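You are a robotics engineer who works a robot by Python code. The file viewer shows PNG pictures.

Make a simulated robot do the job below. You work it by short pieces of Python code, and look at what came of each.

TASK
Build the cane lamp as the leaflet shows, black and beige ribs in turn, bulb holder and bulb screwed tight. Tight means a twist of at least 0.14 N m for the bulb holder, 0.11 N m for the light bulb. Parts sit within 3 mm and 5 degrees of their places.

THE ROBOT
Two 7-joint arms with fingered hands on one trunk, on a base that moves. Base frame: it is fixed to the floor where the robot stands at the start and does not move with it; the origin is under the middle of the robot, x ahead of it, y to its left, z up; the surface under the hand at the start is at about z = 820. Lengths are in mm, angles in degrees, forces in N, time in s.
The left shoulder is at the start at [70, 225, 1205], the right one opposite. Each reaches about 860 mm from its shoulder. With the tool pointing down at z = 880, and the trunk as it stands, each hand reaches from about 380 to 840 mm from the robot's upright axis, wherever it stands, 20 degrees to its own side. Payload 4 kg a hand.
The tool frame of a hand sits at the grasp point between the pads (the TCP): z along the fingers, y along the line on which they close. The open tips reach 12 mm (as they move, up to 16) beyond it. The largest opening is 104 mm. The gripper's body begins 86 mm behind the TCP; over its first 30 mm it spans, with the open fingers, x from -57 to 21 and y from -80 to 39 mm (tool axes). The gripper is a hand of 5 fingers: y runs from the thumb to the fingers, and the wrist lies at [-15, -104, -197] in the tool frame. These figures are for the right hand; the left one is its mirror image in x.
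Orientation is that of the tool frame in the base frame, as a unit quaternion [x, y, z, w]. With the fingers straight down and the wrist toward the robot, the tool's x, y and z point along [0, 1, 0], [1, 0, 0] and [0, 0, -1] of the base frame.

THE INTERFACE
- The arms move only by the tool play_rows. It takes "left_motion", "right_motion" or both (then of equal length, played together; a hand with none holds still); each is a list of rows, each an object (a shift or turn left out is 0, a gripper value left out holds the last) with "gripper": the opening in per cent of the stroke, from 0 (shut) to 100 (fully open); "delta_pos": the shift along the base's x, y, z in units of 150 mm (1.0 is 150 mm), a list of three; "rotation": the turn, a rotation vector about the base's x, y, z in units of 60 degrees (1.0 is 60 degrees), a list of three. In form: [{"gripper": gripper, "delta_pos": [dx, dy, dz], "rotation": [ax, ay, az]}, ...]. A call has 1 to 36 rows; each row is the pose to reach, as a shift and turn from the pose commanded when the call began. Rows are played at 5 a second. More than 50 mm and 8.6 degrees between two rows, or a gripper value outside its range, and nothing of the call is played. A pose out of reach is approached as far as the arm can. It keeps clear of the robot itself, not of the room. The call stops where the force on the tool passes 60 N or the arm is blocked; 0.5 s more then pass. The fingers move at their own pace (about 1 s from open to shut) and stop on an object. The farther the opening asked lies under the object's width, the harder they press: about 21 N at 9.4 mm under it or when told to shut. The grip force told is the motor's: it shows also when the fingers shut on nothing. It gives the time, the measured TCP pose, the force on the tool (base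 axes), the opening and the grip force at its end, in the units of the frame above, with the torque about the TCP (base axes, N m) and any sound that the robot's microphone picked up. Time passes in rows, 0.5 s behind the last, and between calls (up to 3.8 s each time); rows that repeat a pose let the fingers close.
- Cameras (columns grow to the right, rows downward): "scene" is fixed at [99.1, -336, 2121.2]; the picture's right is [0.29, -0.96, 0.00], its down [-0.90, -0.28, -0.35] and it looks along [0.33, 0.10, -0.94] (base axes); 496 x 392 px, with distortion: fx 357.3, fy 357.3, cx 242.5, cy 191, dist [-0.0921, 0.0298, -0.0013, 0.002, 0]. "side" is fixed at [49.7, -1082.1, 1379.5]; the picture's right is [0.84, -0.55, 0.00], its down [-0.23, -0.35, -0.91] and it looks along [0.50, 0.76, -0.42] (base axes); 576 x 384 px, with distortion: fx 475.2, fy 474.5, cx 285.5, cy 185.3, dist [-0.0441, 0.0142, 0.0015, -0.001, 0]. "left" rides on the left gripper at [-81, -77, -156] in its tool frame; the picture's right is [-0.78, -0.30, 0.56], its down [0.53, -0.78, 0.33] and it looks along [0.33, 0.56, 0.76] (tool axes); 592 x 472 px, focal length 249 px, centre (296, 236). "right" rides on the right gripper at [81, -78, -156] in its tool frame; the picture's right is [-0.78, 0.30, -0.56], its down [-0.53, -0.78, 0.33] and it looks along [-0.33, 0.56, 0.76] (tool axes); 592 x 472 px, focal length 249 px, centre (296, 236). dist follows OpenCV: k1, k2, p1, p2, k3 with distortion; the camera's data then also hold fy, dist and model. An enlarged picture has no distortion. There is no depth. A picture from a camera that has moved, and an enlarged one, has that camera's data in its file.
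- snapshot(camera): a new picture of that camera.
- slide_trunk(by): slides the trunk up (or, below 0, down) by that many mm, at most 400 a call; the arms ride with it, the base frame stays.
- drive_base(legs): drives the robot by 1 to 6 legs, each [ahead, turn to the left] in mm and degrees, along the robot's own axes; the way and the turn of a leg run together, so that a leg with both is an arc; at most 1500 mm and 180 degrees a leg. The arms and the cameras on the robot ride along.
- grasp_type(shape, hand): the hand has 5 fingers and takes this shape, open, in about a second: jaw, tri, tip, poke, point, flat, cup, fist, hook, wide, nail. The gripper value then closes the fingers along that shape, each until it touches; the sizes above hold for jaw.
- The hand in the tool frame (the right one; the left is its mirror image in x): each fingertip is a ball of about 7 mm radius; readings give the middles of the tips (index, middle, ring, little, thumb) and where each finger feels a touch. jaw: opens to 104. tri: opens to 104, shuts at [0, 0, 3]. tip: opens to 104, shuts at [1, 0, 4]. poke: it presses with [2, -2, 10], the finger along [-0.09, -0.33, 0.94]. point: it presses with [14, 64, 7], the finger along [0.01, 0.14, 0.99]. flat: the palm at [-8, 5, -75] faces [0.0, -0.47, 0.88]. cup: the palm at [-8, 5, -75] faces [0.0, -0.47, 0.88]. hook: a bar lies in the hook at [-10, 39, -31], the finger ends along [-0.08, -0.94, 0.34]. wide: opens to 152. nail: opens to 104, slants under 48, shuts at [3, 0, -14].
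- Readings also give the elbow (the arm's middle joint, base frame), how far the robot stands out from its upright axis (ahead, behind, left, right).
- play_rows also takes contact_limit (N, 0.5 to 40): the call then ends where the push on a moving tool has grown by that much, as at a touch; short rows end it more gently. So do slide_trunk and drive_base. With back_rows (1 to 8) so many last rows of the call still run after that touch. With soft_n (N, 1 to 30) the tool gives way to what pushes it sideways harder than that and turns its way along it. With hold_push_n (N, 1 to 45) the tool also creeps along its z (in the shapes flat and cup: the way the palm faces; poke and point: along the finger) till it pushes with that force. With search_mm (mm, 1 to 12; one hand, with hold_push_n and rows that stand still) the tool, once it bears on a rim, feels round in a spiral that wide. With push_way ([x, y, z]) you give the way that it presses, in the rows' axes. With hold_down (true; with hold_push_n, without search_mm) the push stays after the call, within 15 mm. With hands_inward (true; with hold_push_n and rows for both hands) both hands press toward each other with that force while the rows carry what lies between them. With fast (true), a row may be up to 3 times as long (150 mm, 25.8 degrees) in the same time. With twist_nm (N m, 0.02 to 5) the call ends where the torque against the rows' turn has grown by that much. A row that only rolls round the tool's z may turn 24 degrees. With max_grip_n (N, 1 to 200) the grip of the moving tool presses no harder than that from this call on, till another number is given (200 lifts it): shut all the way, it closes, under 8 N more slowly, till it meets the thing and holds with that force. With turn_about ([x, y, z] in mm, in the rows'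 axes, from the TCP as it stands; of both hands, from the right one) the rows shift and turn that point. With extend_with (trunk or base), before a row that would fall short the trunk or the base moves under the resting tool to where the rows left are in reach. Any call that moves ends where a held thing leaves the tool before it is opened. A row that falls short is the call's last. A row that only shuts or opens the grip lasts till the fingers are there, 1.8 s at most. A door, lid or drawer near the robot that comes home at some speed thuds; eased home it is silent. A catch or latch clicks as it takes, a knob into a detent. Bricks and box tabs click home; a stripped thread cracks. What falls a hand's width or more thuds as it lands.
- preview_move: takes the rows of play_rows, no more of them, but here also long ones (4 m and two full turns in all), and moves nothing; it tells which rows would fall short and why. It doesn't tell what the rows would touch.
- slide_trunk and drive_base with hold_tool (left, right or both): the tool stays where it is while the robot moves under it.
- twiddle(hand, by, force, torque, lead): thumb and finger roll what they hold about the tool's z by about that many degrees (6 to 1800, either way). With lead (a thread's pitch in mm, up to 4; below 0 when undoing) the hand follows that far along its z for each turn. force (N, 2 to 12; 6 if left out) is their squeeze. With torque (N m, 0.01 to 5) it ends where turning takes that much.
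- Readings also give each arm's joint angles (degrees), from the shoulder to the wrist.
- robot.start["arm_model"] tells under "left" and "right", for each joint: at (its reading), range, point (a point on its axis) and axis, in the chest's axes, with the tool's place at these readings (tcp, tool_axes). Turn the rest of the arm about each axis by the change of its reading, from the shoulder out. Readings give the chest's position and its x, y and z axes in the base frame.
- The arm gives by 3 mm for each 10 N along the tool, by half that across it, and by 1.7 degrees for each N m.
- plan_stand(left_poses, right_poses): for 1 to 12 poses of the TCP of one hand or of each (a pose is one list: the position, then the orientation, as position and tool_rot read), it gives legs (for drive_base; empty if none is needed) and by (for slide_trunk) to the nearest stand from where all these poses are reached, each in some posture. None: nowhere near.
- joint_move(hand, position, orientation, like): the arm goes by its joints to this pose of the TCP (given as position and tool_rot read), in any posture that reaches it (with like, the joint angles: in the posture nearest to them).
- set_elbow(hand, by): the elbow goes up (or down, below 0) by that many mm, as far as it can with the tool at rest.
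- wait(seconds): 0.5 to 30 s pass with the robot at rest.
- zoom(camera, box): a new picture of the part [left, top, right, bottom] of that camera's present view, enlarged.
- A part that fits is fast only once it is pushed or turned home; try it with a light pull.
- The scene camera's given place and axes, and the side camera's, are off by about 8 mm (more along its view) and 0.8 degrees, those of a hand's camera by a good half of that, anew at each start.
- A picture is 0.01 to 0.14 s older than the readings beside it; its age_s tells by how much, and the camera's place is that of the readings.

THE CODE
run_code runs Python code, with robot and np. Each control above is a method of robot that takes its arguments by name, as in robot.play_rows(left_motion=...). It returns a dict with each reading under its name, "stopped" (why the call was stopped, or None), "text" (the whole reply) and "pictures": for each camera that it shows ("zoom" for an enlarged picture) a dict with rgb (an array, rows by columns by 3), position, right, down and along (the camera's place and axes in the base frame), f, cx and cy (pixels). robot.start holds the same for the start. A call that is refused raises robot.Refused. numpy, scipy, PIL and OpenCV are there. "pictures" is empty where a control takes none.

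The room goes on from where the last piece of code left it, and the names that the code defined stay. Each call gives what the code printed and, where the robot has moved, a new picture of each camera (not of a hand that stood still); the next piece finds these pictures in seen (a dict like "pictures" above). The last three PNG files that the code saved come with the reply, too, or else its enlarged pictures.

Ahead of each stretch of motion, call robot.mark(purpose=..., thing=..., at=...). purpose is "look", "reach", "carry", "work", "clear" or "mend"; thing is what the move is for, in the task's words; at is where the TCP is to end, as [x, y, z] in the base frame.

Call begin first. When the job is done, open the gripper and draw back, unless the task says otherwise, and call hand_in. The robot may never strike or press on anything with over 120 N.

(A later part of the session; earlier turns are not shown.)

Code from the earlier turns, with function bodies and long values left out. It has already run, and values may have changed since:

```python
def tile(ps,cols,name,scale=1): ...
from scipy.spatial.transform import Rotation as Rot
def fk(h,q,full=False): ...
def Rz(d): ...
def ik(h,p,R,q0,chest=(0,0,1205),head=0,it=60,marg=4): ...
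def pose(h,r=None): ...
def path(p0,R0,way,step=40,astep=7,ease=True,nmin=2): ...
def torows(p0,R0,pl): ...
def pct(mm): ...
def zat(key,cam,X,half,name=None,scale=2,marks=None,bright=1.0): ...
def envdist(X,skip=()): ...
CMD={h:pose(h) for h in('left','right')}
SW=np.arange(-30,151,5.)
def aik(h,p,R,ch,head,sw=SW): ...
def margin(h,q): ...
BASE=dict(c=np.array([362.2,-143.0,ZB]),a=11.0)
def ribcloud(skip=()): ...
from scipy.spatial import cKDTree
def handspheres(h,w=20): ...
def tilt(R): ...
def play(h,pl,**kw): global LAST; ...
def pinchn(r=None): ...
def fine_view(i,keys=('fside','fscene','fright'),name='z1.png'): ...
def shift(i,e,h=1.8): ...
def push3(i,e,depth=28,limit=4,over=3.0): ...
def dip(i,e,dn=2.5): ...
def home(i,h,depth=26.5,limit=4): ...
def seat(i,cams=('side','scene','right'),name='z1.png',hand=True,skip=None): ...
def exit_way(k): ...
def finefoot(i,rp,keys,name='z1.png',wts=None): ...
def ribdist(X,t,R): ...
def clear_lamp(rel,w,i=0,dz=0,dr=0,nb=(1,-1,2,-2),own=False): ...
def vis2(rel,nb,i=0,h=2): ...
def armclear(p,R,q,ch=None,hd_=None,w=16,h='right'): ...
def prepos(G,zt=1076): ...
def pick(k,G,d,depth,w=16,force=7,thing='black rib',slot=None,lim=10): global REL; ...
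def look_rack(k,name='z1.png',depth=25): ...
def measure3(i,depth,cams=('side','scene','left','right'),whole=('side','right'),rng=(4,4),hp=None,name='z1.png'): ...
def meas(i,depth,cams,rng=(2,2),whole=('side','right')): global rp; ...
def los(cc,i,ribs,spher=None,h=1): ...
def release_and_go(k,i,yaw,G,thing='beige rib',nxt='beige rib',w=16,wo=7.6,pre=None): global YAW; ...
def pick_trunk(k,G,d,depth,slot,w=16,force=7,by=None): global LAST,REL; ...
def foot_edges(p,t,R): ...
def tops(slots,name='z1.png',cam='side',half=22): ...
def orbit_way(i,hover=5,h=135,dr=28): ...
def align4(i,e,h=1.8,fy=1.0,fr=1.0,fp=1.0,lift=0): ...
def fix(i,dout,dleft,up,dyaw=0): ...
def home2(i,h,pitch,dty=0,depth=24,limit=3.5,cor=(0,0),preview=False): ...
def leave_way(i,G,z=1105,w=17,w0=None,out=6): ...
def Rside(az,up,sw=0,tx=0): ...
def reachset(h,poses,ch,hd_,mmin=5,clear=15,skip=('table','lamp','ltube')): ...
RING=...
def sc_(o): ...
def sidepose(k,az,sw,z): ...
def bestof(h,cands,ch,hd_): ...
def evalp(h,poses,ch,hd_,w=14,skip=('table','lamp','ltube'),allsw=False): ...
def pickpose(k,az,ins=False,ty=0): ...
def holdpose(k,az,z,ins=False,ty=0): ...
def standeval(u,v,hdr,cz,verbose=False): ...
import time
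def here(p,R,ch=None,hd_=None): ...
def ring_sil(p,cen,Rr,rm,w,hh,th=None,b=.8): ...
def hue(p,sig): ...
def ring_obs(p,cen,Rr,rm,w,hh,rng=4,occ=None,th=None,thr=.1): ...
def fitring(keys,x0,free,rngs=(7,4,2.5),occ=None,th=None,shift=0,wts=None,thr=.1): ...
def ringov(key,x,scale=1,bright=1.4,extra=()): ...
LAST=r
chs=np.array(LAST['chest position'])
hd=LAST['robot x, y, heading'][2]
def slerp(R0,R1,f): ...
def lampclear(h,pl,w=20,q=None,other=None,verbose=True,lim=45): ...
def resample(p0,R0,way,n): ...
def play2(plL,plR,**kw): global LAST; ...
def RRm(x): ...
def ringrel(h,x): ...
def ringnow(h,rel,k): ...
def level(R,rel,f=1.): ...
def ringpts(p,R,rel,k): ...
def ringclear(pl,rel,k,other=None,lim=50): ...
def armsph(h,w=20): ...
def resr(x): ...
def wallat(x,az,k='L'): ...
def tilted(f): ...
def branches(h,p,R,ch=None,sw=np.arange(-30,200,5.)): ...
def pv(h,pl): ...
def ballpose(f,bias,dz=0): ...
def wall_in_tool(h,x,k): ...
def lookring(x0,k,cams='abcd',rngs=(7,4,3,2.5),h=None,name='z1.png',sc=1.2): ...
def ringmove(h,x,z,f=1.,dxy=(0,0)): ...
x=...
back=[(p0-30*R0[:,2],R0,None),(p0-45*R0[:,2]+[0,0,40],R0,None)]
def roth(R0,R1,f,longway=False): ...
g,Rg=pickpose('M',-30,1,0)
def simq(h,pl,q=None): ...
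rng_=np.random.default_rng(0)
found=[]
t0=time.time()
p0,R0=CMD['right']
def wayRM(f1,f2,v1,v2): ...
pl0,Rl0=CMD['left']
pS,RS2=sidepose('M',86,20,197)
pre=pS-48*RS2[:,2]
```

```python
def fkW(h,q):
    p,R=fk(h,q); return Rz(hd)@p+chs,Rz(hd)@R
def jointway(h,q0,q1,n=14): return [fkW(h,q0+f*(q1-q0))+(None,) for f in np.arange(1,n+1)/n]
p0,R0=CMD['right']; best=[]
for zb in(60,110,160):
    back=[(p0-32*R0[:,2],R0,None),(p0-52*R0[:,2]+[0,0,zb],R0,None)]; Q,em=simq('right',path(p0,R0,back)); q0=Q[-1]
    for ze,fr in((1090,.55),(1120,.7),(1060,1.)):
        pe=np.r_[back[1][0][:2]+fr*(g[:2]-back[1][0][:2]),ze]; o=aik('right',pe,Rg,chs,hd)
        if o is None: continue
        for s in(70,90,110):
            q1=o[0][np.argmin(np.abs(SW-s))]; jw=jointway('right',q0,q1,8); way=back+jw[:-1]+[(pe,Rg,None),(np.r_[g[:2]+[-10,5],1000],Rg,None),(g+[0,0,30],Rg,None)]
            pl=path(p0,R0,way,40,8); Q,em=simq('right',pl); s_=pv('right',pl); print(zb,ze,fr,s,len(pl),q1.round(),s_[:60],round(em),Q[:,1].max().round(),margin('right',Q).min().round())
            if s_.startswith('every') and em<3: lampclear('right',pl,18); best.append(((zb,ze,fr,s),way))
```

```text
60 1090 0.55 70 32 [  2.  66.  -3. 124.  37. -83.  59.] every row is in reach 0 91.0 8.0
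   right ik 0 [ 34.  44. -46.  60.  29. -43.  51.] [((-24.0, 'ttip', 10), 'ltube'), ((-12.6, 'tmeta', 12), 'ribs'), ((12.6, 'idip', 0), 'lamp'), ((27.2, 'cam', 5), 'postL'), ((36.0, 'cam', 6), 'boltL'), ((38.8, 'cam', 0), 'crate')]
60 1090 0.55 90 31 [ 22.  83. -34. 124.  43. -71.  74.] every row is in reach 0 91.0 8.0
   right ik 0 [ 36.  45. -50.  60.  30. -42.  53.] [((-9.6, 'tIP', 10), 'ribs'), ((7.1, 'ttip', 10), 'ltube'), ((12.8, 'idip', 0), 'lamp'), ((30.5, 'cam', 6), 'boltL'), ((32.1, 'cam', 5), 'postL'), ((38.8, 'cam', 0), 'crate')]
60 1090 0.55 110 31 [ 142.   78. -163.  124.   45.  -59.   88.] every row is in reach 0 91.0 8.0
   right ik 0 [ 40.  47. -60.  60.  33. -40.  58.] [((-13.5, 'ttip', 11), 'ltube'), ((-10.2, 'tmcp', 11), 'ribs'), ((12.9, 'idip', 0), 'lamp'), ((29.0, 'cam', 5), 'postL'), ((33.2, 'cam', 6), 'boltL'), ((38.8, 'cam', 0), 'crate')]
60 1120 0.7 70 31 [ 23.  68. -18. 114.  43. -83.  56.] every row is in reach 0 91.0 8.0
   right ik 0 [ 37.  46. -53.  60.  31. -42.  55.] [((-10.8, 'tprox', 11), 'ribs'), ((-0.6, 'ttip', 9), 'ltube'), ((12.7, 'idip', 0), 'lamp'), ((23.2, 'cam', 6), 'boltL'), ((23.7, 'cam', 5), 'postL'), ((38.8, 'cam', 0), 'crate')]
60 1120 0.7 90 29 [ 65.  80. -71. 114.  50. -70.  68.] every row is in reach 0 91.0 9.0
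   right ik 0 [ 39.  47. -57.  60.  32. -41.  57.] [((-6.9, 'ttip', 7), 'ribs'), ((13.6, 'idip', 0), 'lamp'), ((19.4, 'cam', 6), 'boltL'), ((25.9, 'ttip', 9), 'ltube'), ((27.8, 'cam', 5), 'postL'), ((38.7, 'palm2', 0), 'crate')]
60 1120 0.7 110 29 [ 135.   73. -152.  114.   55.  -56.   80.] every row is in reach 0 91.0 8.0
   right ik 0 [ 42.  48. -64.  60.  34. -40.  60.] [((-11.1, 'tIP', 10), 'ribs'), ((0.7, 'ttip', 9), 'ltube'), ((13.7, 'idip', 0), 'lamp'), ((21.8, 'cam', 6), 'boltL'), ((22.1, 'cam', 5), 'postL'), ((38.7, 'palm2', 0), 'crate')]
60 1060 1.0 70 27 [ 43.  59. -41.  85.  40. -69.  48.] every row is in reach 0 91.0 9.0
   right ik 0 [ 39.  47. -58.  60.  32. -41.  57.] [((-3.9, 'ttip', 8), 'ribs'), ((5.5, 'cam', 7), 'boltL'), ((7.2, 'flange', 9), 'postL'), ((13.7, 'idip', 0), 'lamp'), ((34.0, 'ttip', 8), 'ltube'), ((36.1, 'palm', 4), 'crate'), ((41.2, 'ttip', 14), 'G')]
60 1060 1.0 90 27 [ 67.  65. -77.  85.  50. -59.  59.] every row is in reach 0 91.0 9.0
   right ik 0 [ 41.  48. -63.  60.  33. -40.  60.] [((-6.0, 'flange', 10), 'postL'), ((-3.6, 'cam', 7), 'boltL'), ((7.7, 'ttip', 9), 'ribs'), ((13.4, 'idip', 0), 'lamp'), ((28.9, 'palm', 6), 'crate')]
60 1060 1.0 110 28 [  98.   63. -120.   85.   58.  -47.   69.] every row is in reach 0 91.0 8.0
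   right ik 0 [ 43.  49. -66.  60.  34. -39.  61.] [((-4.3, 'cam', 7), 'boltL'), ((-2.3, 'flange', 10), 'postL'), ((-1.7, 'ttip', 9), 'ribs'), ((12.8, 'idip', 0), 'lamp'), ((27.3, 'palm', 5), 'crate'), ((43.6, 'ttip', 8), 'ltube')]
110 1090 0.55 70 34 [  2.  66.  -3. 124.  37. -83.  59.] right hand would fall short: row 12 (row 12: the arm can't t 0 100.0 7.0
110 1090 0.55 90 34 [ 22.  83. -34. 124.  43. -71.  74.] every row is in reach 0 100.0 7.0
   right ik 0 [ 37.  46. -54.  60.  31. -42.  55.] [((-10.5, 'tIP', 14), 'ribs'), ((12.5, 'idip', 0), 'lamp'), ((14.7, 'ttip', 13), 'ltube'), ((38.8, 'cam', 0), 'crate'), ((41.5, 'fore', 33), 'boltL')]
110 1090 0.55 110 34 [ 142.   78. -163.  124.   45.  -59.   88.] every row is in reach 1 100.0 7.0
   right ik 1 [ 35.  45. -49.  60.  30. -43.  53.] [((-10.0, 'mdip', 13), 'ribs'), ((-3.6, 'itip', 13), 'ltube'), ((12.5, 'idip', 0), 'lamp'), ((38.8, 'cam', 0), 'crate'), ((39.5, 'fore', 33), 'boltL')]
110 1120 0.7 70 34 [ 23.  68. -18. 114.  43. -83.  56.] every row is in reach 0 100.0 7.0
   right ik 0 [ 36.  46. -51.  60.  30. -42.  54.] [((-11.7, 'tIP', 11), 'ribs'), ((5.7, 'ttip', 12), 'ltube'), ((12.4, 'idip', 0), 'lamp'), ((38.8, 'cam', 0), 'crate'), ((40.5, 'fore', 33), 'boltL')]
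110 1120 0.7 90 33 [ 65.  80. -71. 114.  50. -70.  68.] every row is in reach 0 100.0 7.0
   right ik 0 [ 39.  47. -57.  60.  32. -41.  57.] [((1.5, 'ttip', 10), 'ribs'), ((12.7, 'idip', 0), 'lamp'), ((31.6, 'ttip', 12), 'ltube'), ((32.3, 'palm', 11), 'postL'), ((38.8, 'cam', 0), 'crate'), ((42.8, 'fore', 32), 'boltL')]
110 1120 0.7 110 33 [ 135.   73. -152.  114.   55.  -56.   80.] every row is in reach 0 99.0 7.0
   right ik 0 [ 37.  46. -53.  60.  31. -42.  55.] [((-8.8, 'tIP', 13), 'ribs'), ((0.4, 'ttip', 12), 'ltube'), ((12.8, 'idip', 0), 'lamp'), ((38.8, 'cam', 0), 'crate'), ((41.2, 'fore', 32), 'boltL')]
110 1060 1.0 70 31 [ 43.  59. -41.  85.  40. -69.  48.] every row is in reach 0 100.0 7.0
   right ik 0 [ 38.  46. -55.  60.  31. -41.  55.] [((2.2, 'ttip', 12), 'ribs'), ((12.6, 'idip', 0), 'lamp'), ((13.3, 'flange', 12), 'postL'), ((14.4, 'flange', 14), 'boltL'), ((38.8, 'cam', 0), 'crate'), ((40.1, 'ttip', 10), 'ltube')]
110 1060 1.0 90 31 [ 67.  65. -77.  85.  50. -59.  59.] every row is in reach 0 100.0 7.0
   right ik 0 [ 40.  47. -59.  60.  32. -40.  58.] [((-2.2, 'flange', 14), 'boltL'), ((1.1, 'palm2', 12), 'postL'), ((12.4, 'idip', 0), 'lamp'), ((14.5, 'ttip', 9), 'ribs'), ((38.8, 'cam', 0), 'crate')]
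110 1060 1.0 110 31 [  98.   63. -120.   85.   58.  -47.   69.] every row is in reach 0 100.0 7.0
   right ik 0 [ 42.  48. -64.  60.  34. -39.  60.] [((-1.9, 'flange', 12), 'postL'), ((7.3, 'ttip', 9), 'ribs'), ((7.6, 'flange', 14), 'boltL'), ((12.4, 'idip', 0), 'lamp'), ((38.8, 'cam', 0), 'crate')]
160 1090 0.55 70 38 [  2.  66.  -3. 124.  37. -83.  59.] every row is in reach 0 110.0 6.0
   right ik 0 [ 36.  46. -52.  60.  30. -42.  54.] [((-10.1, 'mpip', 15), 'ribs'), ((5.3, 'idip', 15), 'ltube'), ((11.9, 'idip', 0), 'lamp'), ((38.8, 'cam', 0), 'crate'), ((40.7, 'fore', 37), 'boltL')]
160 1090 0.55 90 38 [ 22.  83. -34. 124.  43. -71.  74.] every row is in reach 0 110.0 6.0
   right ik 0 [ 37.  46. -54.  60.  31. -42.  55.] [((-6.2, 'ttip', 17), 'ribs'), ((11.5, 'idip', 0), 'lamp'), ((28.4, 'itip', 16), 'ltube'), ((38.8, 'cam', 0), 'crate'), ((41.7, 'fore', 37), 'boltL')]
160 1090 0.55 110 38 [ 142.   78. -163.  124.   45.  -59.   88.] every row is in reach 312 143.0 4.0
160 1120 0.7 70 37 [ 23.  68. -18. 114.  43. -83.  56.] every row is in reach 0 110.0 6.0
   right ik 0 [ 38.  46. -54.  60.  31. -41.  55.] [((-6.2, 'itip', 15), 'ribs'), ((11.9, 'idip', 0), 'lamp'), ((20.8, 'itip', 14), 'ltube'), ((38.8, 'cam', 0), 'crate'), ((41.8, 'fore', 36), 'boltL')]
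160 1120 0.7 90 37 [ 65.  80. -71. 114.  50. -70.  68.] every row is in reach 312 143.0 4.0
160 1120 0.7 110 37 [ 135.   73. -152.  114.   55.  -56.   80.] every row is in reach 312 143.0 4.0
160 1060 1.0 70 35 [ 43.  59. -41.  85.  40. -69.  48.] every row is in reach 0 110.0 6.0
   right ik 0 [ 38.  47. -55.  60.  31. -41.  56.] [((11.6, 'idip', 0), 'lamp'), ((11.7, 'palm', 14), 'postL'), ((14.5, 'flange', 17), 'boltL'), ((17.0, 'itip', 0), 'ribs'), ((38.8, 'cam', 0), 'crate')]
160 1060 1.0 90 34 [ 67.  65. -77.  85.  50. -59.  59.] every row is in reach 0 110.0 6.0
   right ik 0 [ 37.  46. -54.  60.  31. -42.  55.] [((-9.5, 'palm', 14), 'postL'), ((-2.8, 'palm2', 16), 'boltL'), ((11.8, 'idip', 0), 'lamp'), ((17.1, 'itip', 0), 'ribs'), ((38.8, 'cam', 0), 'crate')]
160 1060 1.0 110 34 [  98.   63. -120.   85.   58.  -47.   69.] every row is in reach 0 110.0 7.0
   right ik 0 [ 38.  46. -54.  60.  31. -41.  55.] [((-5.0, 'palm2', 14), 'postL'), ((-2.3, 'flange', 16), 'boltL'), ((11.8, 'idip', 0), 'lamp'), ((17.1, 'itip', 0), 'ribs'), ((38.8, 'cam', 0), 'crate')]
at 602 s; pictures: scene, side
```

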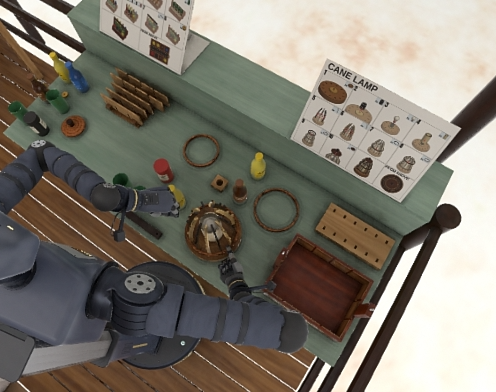

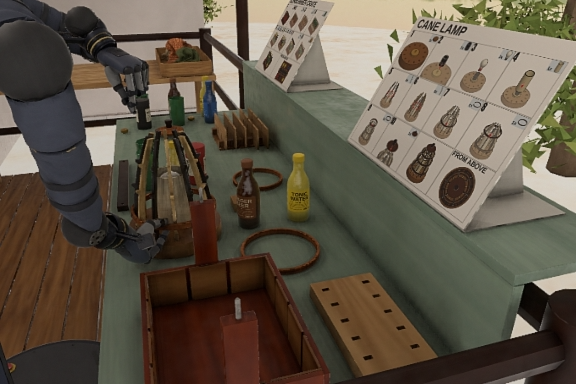

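```python
TREE=cKDTree(ribcloud(()))
def handclear(h,pl,w=18):
    X0,r_,n=handspheres(h,w); best=(1e9,)
    for j,(p,R,_) in enumerate(pl):
        X=X0@R.T+p; D=envdist(X,('table',)); D['ribs']=TREE.query(X)[0]-3
        for o,d in D.items():
            i=np.argmin(d-r_)
            if (d-r_)[i]<best[0]: best=(round(float((d-r_)[i]),1),o,n[i],j)
    return best
cands=[]; t0=time.time()
for zb in(120,150):
    back=[(p0-32*R0[:,2],R0,None),(p0-52*R0[:,2]+[0,0,zb],R0,None)]; q0=simq('right',path(p0,R0,back))[0][-1]
    for ze in(1120,1150):
      for fr in(.78,.88):
        pe=np.r_[back[1][0][:2]+fr*(g[:2]-back[1][0][:2]),ze]; o=aik('right',pe,Rg,chs,hd)
        for s in(70,85):
          for bump in(0,30,55):
            q1=o[0][np.argmin(np.abs(SW-s))]; jw=jointway('right',q0,q1,8); jw=[(p+[0,0,bump*np.sin(np.pi*(j+1)/8)],R,None) for j,(p,R,_) in enumerate(jw)]
            way=back+jw[:-1]+[(pe,Rg,None),(np.r_[g[:2]+[-6,3],1000],Rg,None),(g+[0,0,30],Rg,None)]; pl=path(p0,R0,way,44,8.2); cl=handclear('right',pl[3:])
            if cl[0]>22:
                Q,em=simq('right',pl); s_=pv('right',pl); print(zb,ze,fr,s,bump,len(pl),cl,s_[:50],round(em),Q[:,1].max().round())
                if em<3 and s_.startswith('every'): cands.append(((zb,ze,fr,s,bump),cl,way))
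print(time.time()-t0)
```

```text
120 1120 0.88 85 55 33 (22.1, 'ribs', 'ttip', 7) every row is in reach 0 103.0
120 1150 0.88 85 55 34 (25.4, 'ribs', 'ttip', 6) every row is in reach 0 103.0
150 1120 0.78 85 55 38 (27.6, 'ribs', 'itip', 9) every row is in reach 0 111.0
150 1120 0.88 85 55 38 (29.2, 'boltL', 'palm', 12) every row is in reach 0 110.0
150 1150 0.78 85 30 39 (25.2, 'ribs', 'itip', 9) every row is in reach 312 143.0
150 1150 0.78 85 55 38 (31.6, 'ribs', 'itip', 8) every row is in reach 0 111.0
150 1150 0.88 70 55 39 (22.9, 'ribs', 'itip', 8) every row is in reach 0 109.0
150 1150 0.88 85 55 38 (30.9, 'boltL', 'palm', 12) every row is in reach 0 110.0
14.589821815490723
at 602 s; pictures: scene, side
```

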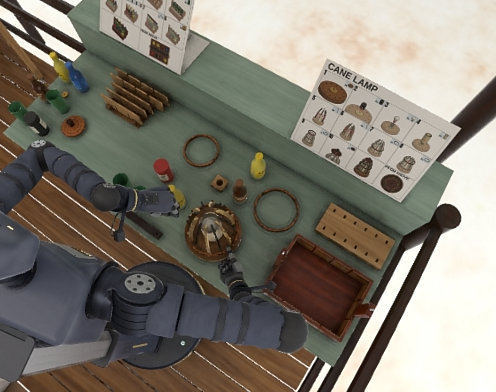

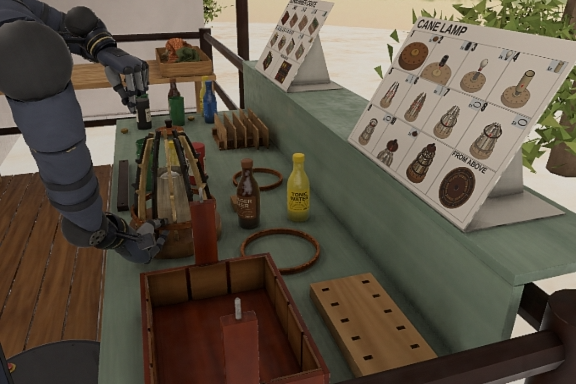

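```python
wayR=[w for k_,cl,w in cands if k_==(150,1120,.88,85,55)][0]
p0,R0=CMD['right']
robot.mark(purpose='clear',thing='large ring',at=(p0-32*R0[:,2]).tolist())
r=play('right',[(p0,R0,pct(17))]); pinchn()
r=play('right',[(p0-d*R0[:,2]+[0,0,d*.03],R0,None) for d in(4,11,21,32)])
x=lookring(x,'L'); print('  base',BASE['c'])
```

```text
right t 603.8 p [ 310.5 -221.2  889.8] yaw 138.5 z [ 0.81  0.59 -0.01] F [0.3, -0.3, -1.2] M [-0.01, 0.02, 0.0] w 16.0 gf 0.1 stop: None
   | right_mean force: [-0.06, 0.02, 0.36]
   | right joints allow a turn about the tool's z of: [0.0, -360.0]
  tips [ 0.1 15.5  4.1] [  0.3 -16.5   3.8] normal [-0.01  1.    0.01]
right t 605.0 p [ 282.9 -237.6  890.5] yaw 140.5 z [ 0.81  0.59 -0.01] F [0.6, 0.3, 0.6] M [0.0, 0.02, -0.01] w 16.1 gf 0.0 stop: None
   | right joints allow a turn about the tool's z of: [0.0, -170.0]
  ring [ 363.27 -143.48  890.5    -0.02   -0.13   91.05    6.3    12.  ] n [31, 45, 75, 50] med 0.19 [[-1.4, 1.0], [0.1, -0.1], [0.1, -0.1], [1.5, -0.1]]
  centre from the lamp axis [ 1.1 -0.5 37.6] seat 36.2
  base [ 362.2  -143.    852.91]
at 605 s; pictures: scene, right, side, z1.png
```

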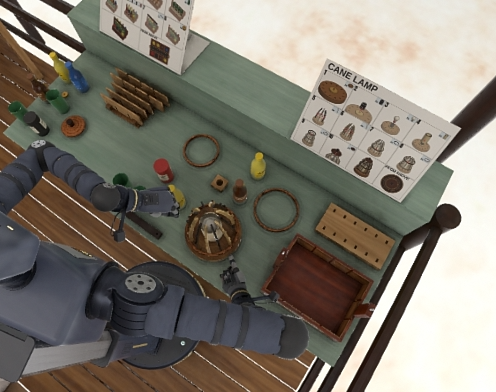

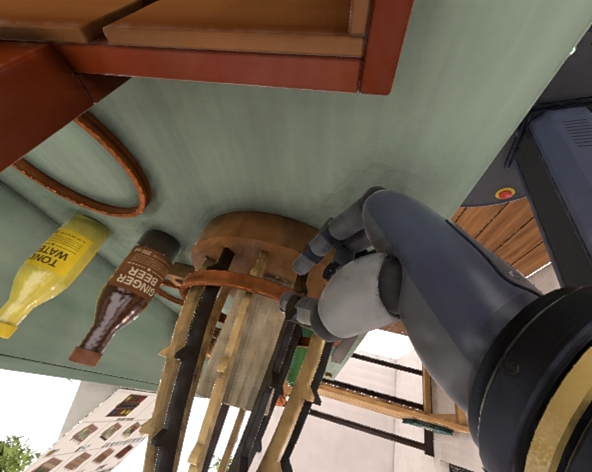

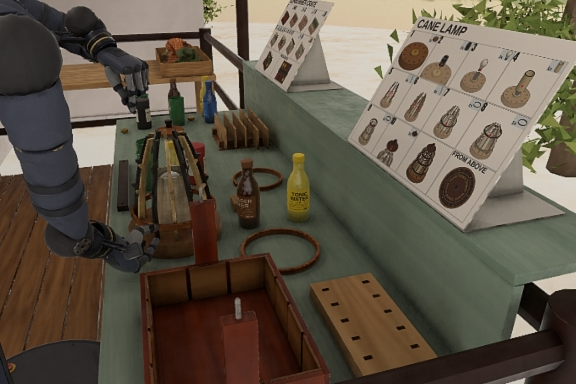

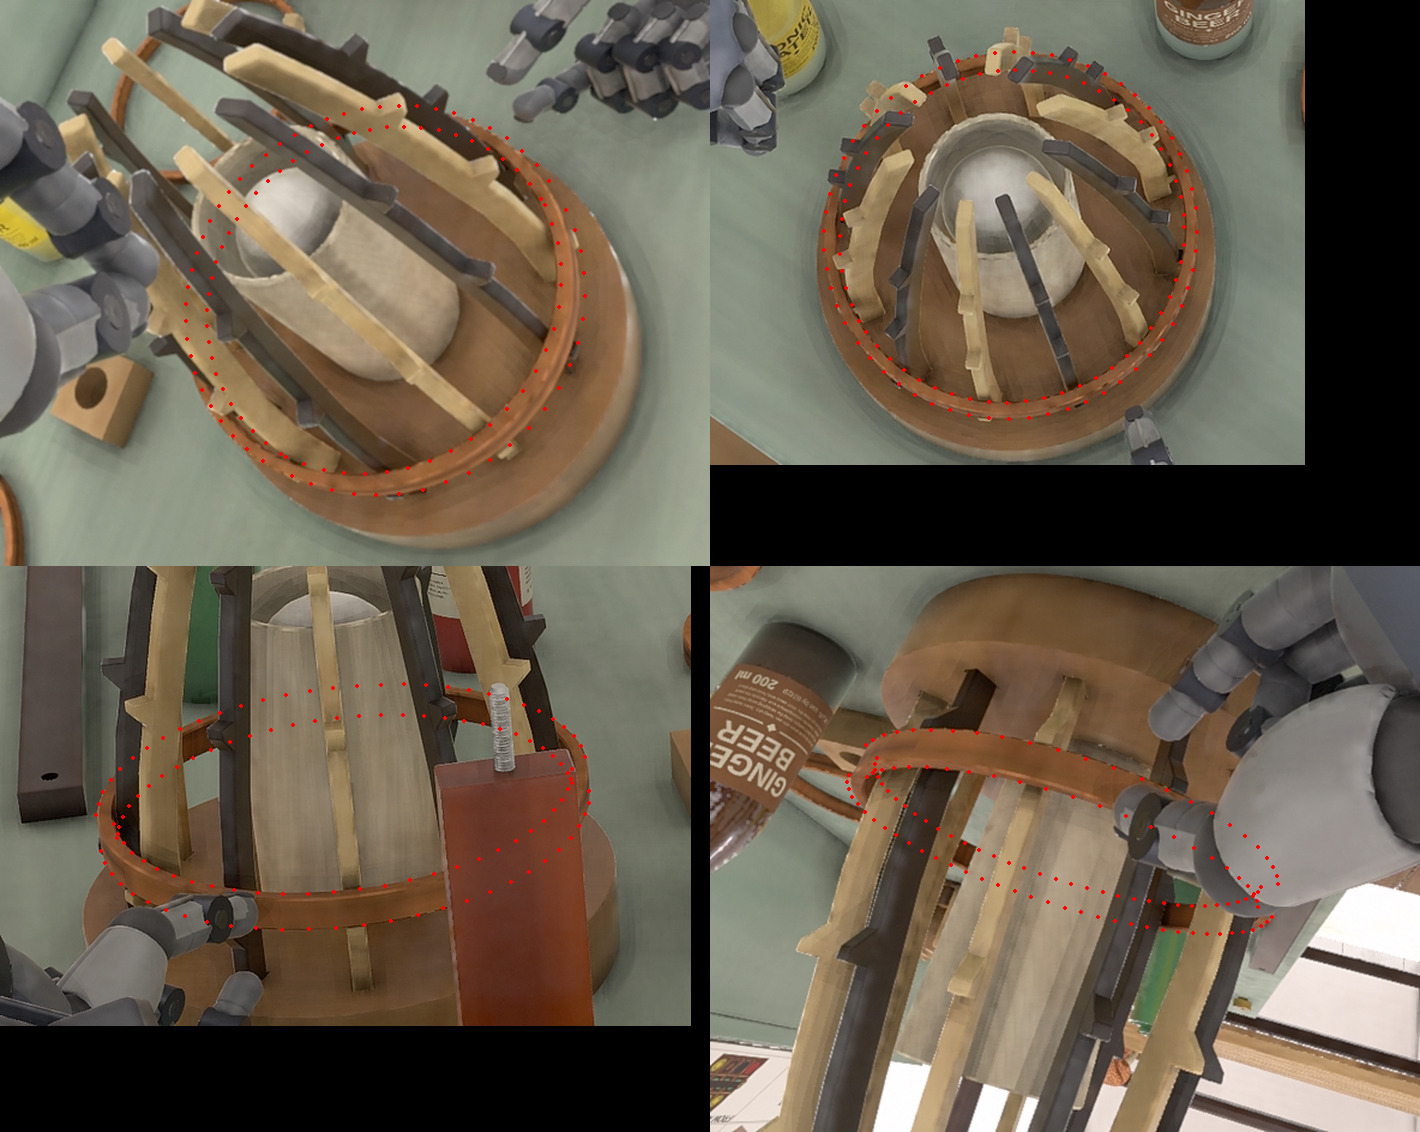

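```python
wr=[(p,R,pct(16)) for p,R,_ in wayR[1:]]; plR=path(*CMD['right'],wr,44,8.25)
pl0,Rl0=CMD['left']; pS,RS2=sidepose('M',86,20,197); pre=pS-48*RS2[:,2]
wayL=[(pl0+[-25,40,25],roth(Rl0,RS2,.33),pct(28)),(pre+[0,0,60]-15*RS2[:,2],roth(Rl0,RS2,.67),pct(28)),(pre,RS2,pct(28))]
if len(plR)>36: plR=path(*CMD['right'],wr,48,8.4)
plL=resample(pl0,Rl0,wayL,min(len(plR),30)); print(len(plR),len(plL)); n=len(plR)
if n<=36:
    s=robot.preview_move(left_motion=torows(*CMD['left'],plL+[plL[-1]]*(n-len(plL))),right_motion=torows(*CMD['right'],plR))['text']; print(s[:300])
    Q,em=simq('right',plR); print(em,Q[-1].round()); lampclear('left',plL,28); lampclear('right',plR,16)
    if s.startswith('every'):
        robot.mark(purpose='reach',thing='medium ring',at=g.tolist()); r=play2(plL,plR)
        zat('d','right',np.r_[RING['M']['c'],825],125,None); x=fitring(['d'],[*RING['M']['c'],825.5,0,0,82.2,6.3,12],[0,1,2],thr=.045); tile([ringov('d',x,1.4)],1,'z1.png')
```

```text
36 30
every row is in reach
left fingertips at the last pose, as now bent (base frame): [[362.0, -13.0, 1044.0], [331.0, 43.0, 1052.0], [313.0, 45.0, 1054.0], [300.0, 46.0, 1054.0], [355.0, -13.0, 1052.0]]
right fingertips at the last pose, as now bent (base frame): [[606.0, -389.0, 856.0], [585.0, -387.0
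0.11696758616596696 [ 37.  46. -54.  60.  31. -42.  55.]
   left ik 0 [-10.  -1. -30. 124.  29. -76. 139.] []
   right ik 0 [ 37.  46. -54.  60.  31. -42.  55.] [((29.0, 'palm', 14), 'boltL'), ((33.0, 'itip', 0), 'ribs'), ((38.1, 'palm', 12), 'postL'), ((44.2, 'idip', 0), 'lamp'), ((44.6, 'palm', 0), 'crate')]
left t 614.2 p [ 355.7  -11.8 1049.4] yaw 53.0 z [ 0.28 -0.96 -0.  ] F [0.5, 0.4, -0.9] M [-0.02, -0.02, 0.0] w 28.2 gf 0.1 stop: None
   | left joints allow a turn about the tool's z of: [110.0, -60.0]
   | right joints allow a turn about the tool's z of: [70.0, -20.0]
   q [-3.7, 7.9, -37.2, 124.4, 31.5, -70.7, 149.1] elbow [70.8, 361.3, 1033.3]
right t 614.2 p [ 593.2 -381.1  858.4] yaw -29.9 z [ 0.  0. -1.] F [-0.5, -0.1, -0.3] M [-0.01, 0.04, -0.02] w 16.1 gf 0.1 stop: None
   | left joints allow a turn about the tool's z of: [110.0, -60.0]
   | right joints allow a turn about the tool's z of: [70.0, -20.0]
   q [34.7, 44.9, -47.7, 60.0, 29.3, -42.9, 51.6] elbow [207.9, -348.5, 1171.3]
  ring [ 521.59 -342.23  825.55    0.      0.     82.2     6.3    12.  ] n [109] med 0.10
at 614 s; pictures: scene, right, left, side, z1.png
```

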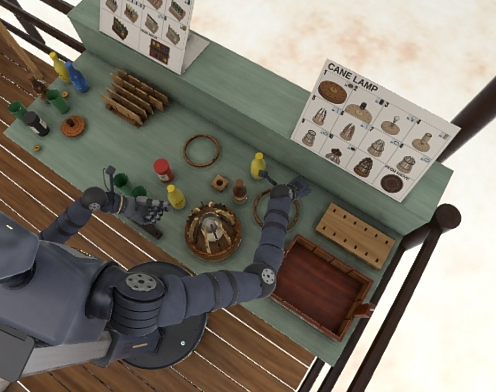

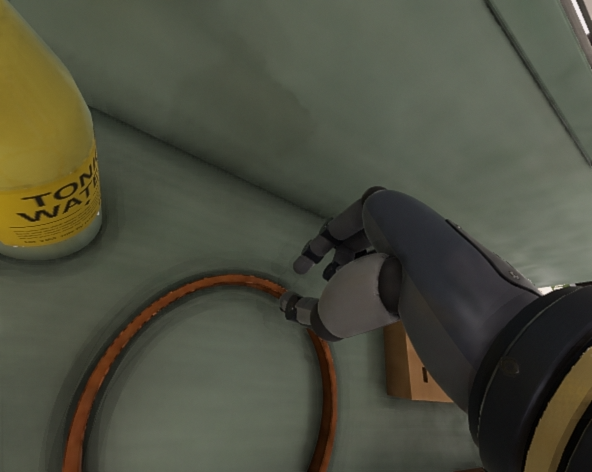

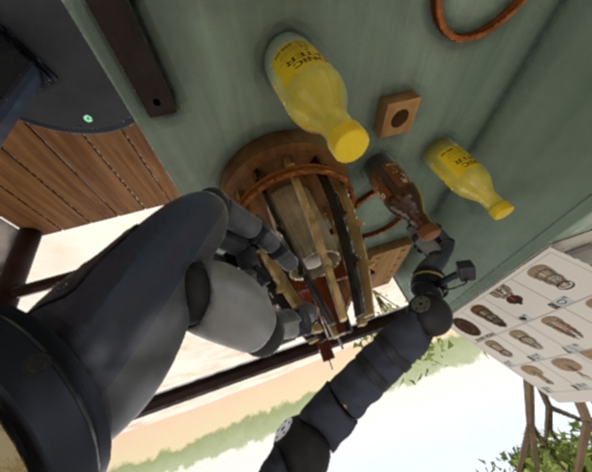

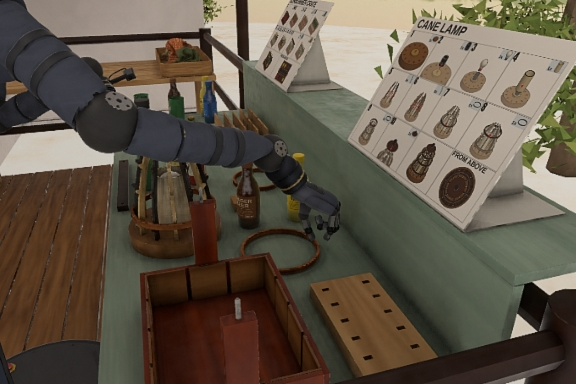

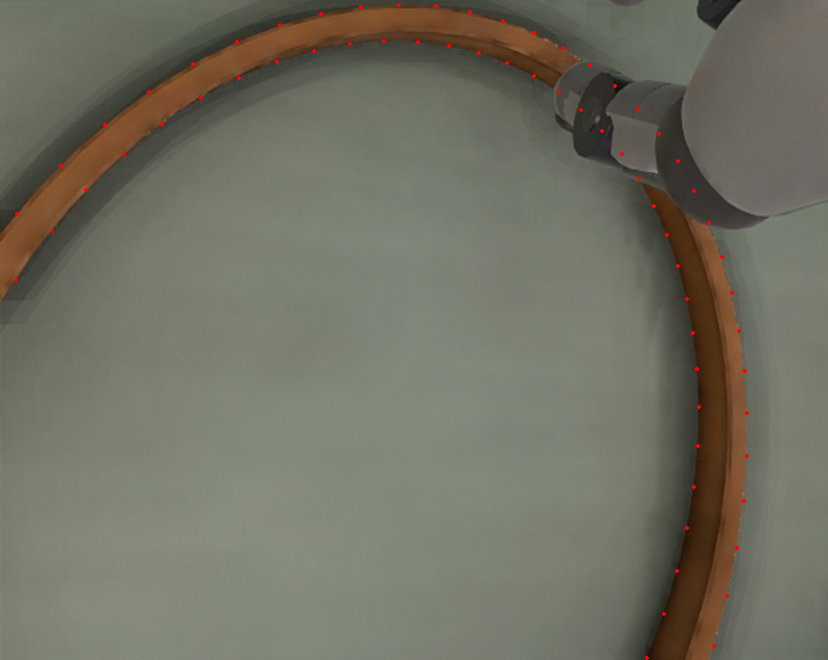

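```python
wt=wall_in_tool('right',x,'M'); print(wt.round(1))
p,R=CMD['right']; p1=p+R@[0,wt[1]+.6,wt[2]-5.2]; print(p1)
r=play('right',[(p+(p1-p)*f,R,pct(13)) for f in(.25,.55,.78)]+[(p1+[0,0,z],R,None) for z in(3.2,2.4)])
r=play('right',[(p1+[0,0,z],R,None) for z in(1.4,.6,-.2,-1,-1.8,-2.6)],contact_limit=3); pinchn()
r=robot.wait(seconds=.5) if False else r
zat('d','right',np.r_[RING['M']['c'],825],150,None); x=fitring(['d'],x,[0,1,2],thr=.045); print('wall in tool',wall_in_tool('right',x,'M').round(1))
zat('c','side',pose('right')[0],20,None); zat('e','right',pose('right')[0],50,None); p,R=pose('right'); T_=(np.array(r['right_fingertips'])@R.T+p)[[0,4]]
tile([ringov(k,x,1.2,extra=[T_]) for k in 'ec'],2,'z1.png')
```

```text
[ 0.7  0.7 32.8]
[ 594.18 -381.96  831.87]
right t 615.6 p [ 594.7 -382.8  833.9] yaw -29.9 z [ 0.  0. -1.] F [-0.3, 0.6, -0.6] M [-0.01, 0.02, 0.02] w 14.2 gf 0.0 stop: None
   | right joints allow a turn about the tool's z of: [60.0, -20.0]
right t 617.1 p [ 593.6 -382.   832. ] yaw -29.9 z [ 0. -0. -1.] F [0.3, 0.3, 1.0] M [0.01, -0.01, 0.01] w 12.9 gf 0.1 stop: stopped in row 5 (right hand): the force on the tool changed by as much as was asked; the commanded pose now lies on the row's line, as far along as the tool got
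   | right_touch: [[3.3, 15.2, 13.4], -, -, -, -]
   | right joints allow a turn about the tool's z of: [60.0, -20.0]
   | stopped in row 5 (right hand): the force on the tool changed by as much as was asked; the commanded pose now lies on the row's line, as far along as the tool got
  tips [ 1.2 13.8  3.7] [ -0.1 -14.6   3.3] normal [0.05 1.   0.01]
  ring [ 519.73 -342.11  825.13    0.      0.     82.2     6.3    12.  ] n [107] med 0.10 
wall in tool [ 0.5 -1.8  6.9]
at 617 s; pictures: scene, right, side, z1.png
```

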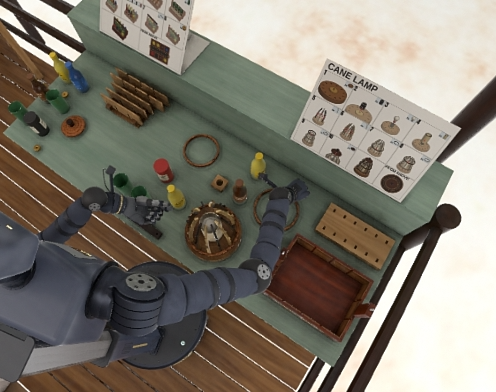

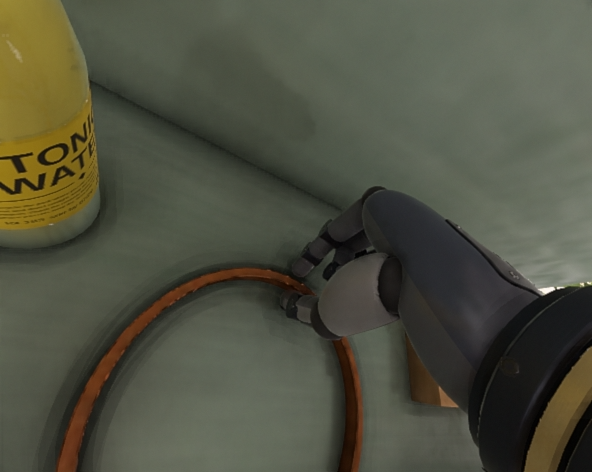

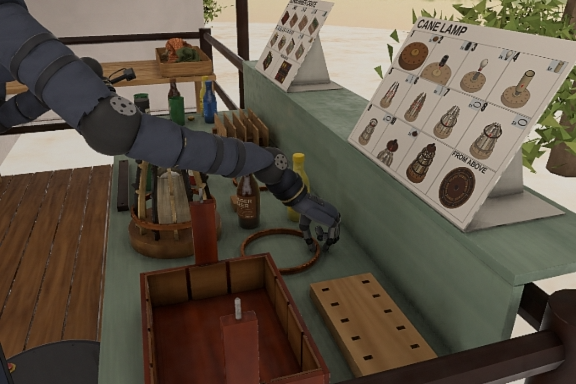

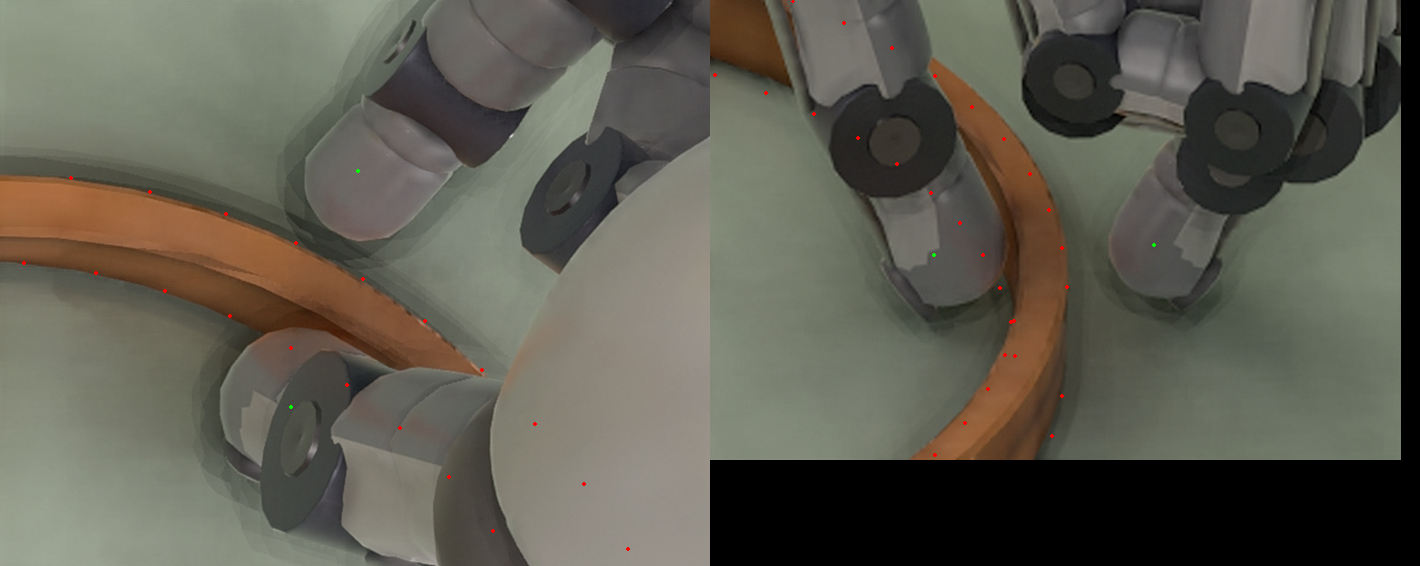

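```python
p,R=CMD['right']; R1=R@Rot.from_euler('x',-3,degrees=True).as_matrix(); pv_=np.array([0,0,4.]); p1=p+R@pv_-R1@pv_+R@[0,-1.0,0]+[0,0,.5]
r=play('right',[(p1,R1,pct(7.5)),(p1,R1,None)]); pinchn()
r=play('right',[(p1+[0,0,-z],R1,None) for z in(.6,1.2,1.8,2.4,3.0)],contact_limit=4.5); pinchn()
p,R=CMD['right']
r=play('right',[(p+[0,0,-.3],R,0)]+[(p+[0,0,-.6],R,0)]*3,max_grip_n=10); pinchn()
zat('d','right',np.r_[RING['M']['c'],825],150,None); x=fitring(['d'],x,[0,1,2,3,4],thr=.045); print('wall in tool',wall_in_tool('right',x,'M').round(1))
zat('c','side',pose('right')[0],20,None); zat('e','right',pose('right')[0],50,None); p,R=pose('right'); T_=(np.array(r['right_fingertips'])@R.T+p)[[0,4]]
tile([ringov(k,x,1.2,extra=[T_]) for k in 'ec'],2,'z1.png')
```

```text
right t 618.1 p [ 593.3 -381.1  832.5] yaw -29.9 z [ 0.05 -0.02 -1.  ] F [0.2, 0.1, -0.6] M [0.03, -0.03, 0.02] w 10.1 gf 7.4 stop: None
   | right_touch: [[0.3, 2.2, 1.7], -, -, -, [1.0, -2.7, 1.4]]
   | right joints allow a turn about the tool's z of: [70.0, -20.0]
  tips [2.1 7.  2.7] [ 0.  -8.5  1.8] normal [0.13 0.99 0.06]
right t 619.6 p [ 592.9 -380.7  831.5] yaw -29.8 z [ 0.05 -0.02 -1.  ] F [-0.1, -0.7, 3.8] M [0.0, 0.02, 0.01] w 6.4 gf 2.4 stop: None
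   | right_touch: [[0.5, 3.1, 2.9], -, -, -, [2.2, -6.8, 6.7]]
   | right joints allow a turn about the tool's z of: [60.0, -20.0]
  tips [0.8 7.9 3.6] [ 0.  -8.5  1.8] normal [0.05 0.99 0.11]
right t 620.9 p [ 592.9 -381.9  832. ] yaw -29.8 z [ 0.04 -0.02 -1.  ] F [-1.6, 0.5, 3.1] M [0.01, 0.03, -0.04] w 7.1 gf 9.7 stop: None
   | right_mean force: [-1.04, 0.2, 4.22]
   | right_touch: [[0.3, 2.1, 3.3], -, -, -, [2.4, -5.8, 4.4]]
   | right joints allow a turn about the tool's z of: [70.0, -20.0]
  tips [1.8 6.5 3.1] [ 0.  -8.5  1.8] normal [0.12 0.99 0.09]
  ring [ 520.47 -342.51  826.87    0.56   -0.11   82.2     6.3    12.  ] n [104] med 0.07 
wall in tool [ 0.7 -0.5  5.4]
at 621 s; pictures: scene, right, left, side, z1.png
```

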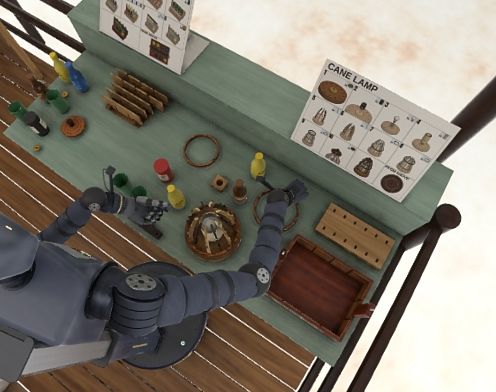

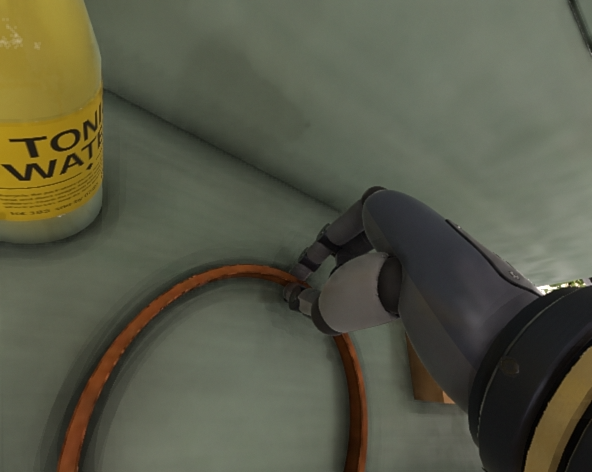

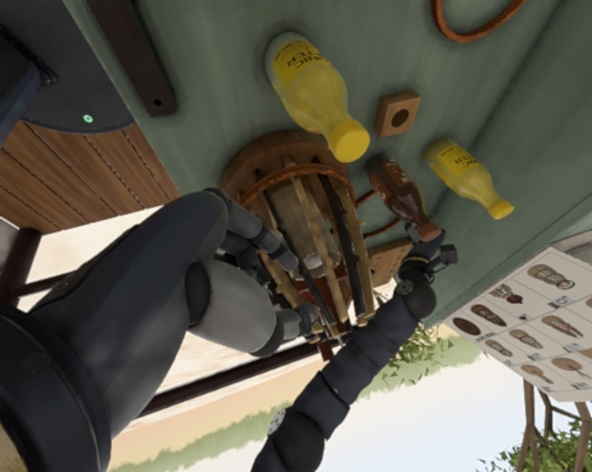

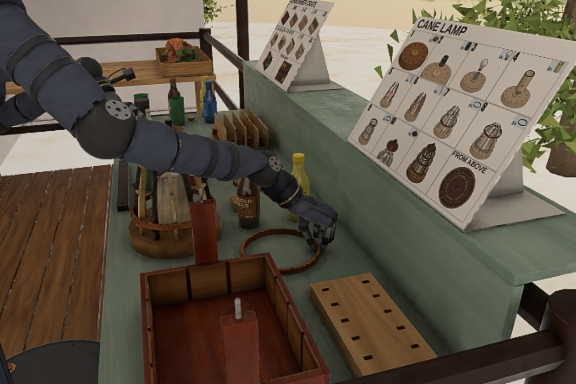

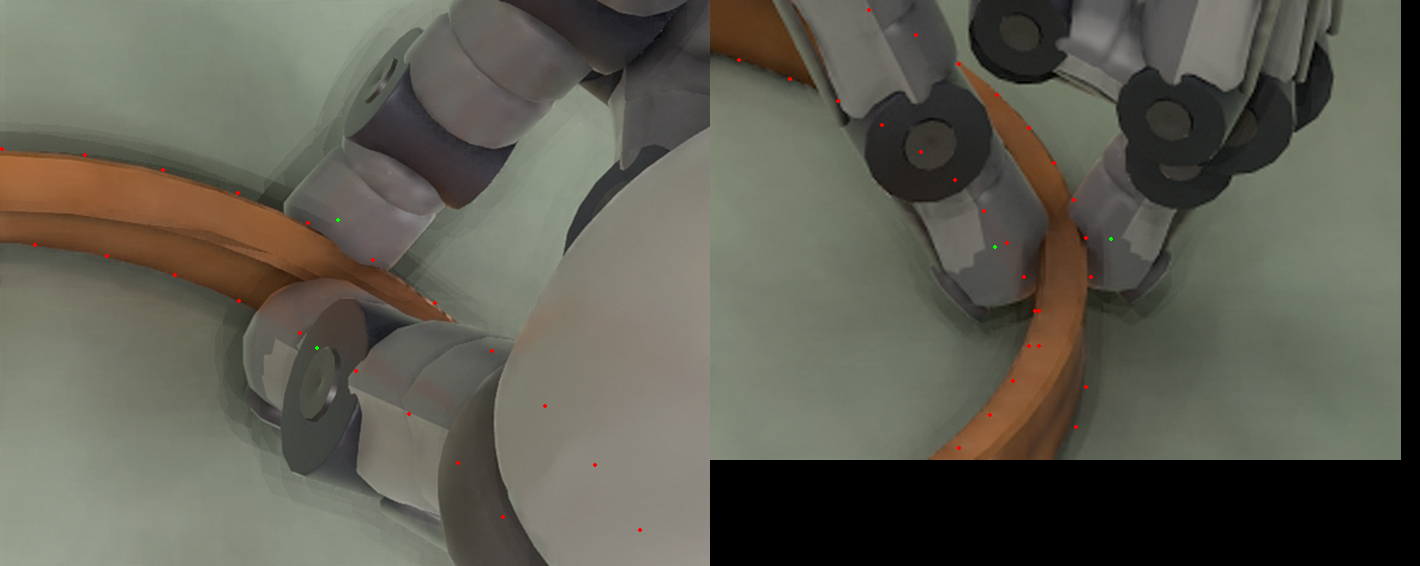

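```python
robot.mark(purpose='carry',thing='medium ring',at=holdpose('M',-30,200,1)[0].tolist())
p,R=CMD['right']; r=play('right',[(p+[0,0,z],R,None) for z in(2,5,10,17,24,30,34,35,35)]); pinchn()
x0=x.copy(); x0[2]+=28; x0[3:5]=[2.,-3.5]
zat('d','right',x0[:3],150,None); zat('c','side',x0[:3],50,None); x=fitring(['d'],x0,[0,1,2,3,4],rngs=(10,6,4,2.5),thr=.045); print('wall in tool',wall_in_tool('right',x,'M').round(1))
zat('f','side',pose('right')[0],20,None); p,R=pose('right'); T_=(np.array(r['right_fingertips'])@R.T+p)[[0,4]]
tile([ringov(k,x,1.,extra=[T_]) for k in 'dcf'],3,'z1.png')
```

```text
right t 622.8 p [ 593.4 -379.8  864.4] yaw -29.8 z [ 0.04 -0.02 -1.  ] F [-0.5, 0.7, 0.0] M [-0.05, 0.0, 0.0] w 6.3 gf 9.9 stop: None
   | right_touch: [[2.0, 2.0, 4.3], -, -, -, [0.8, -2.8, 1.1]]
   | right joints allow a turn about the tool's z of: [80.0, -20.0]
  tips [1.8 6.5 3.1] [ 0.9 -9.2  1.8] normal [0.06 0.99 0.08]
  ring [ 521.65 -340.12  849.15   -2.82   -4.77   82.2     6.3    12.  ] n [105] med 0.07 
wall in tool [ 0.6 -0.5  7.3]
at 623 s; pictures: scene, right, left, side, z1.png
```

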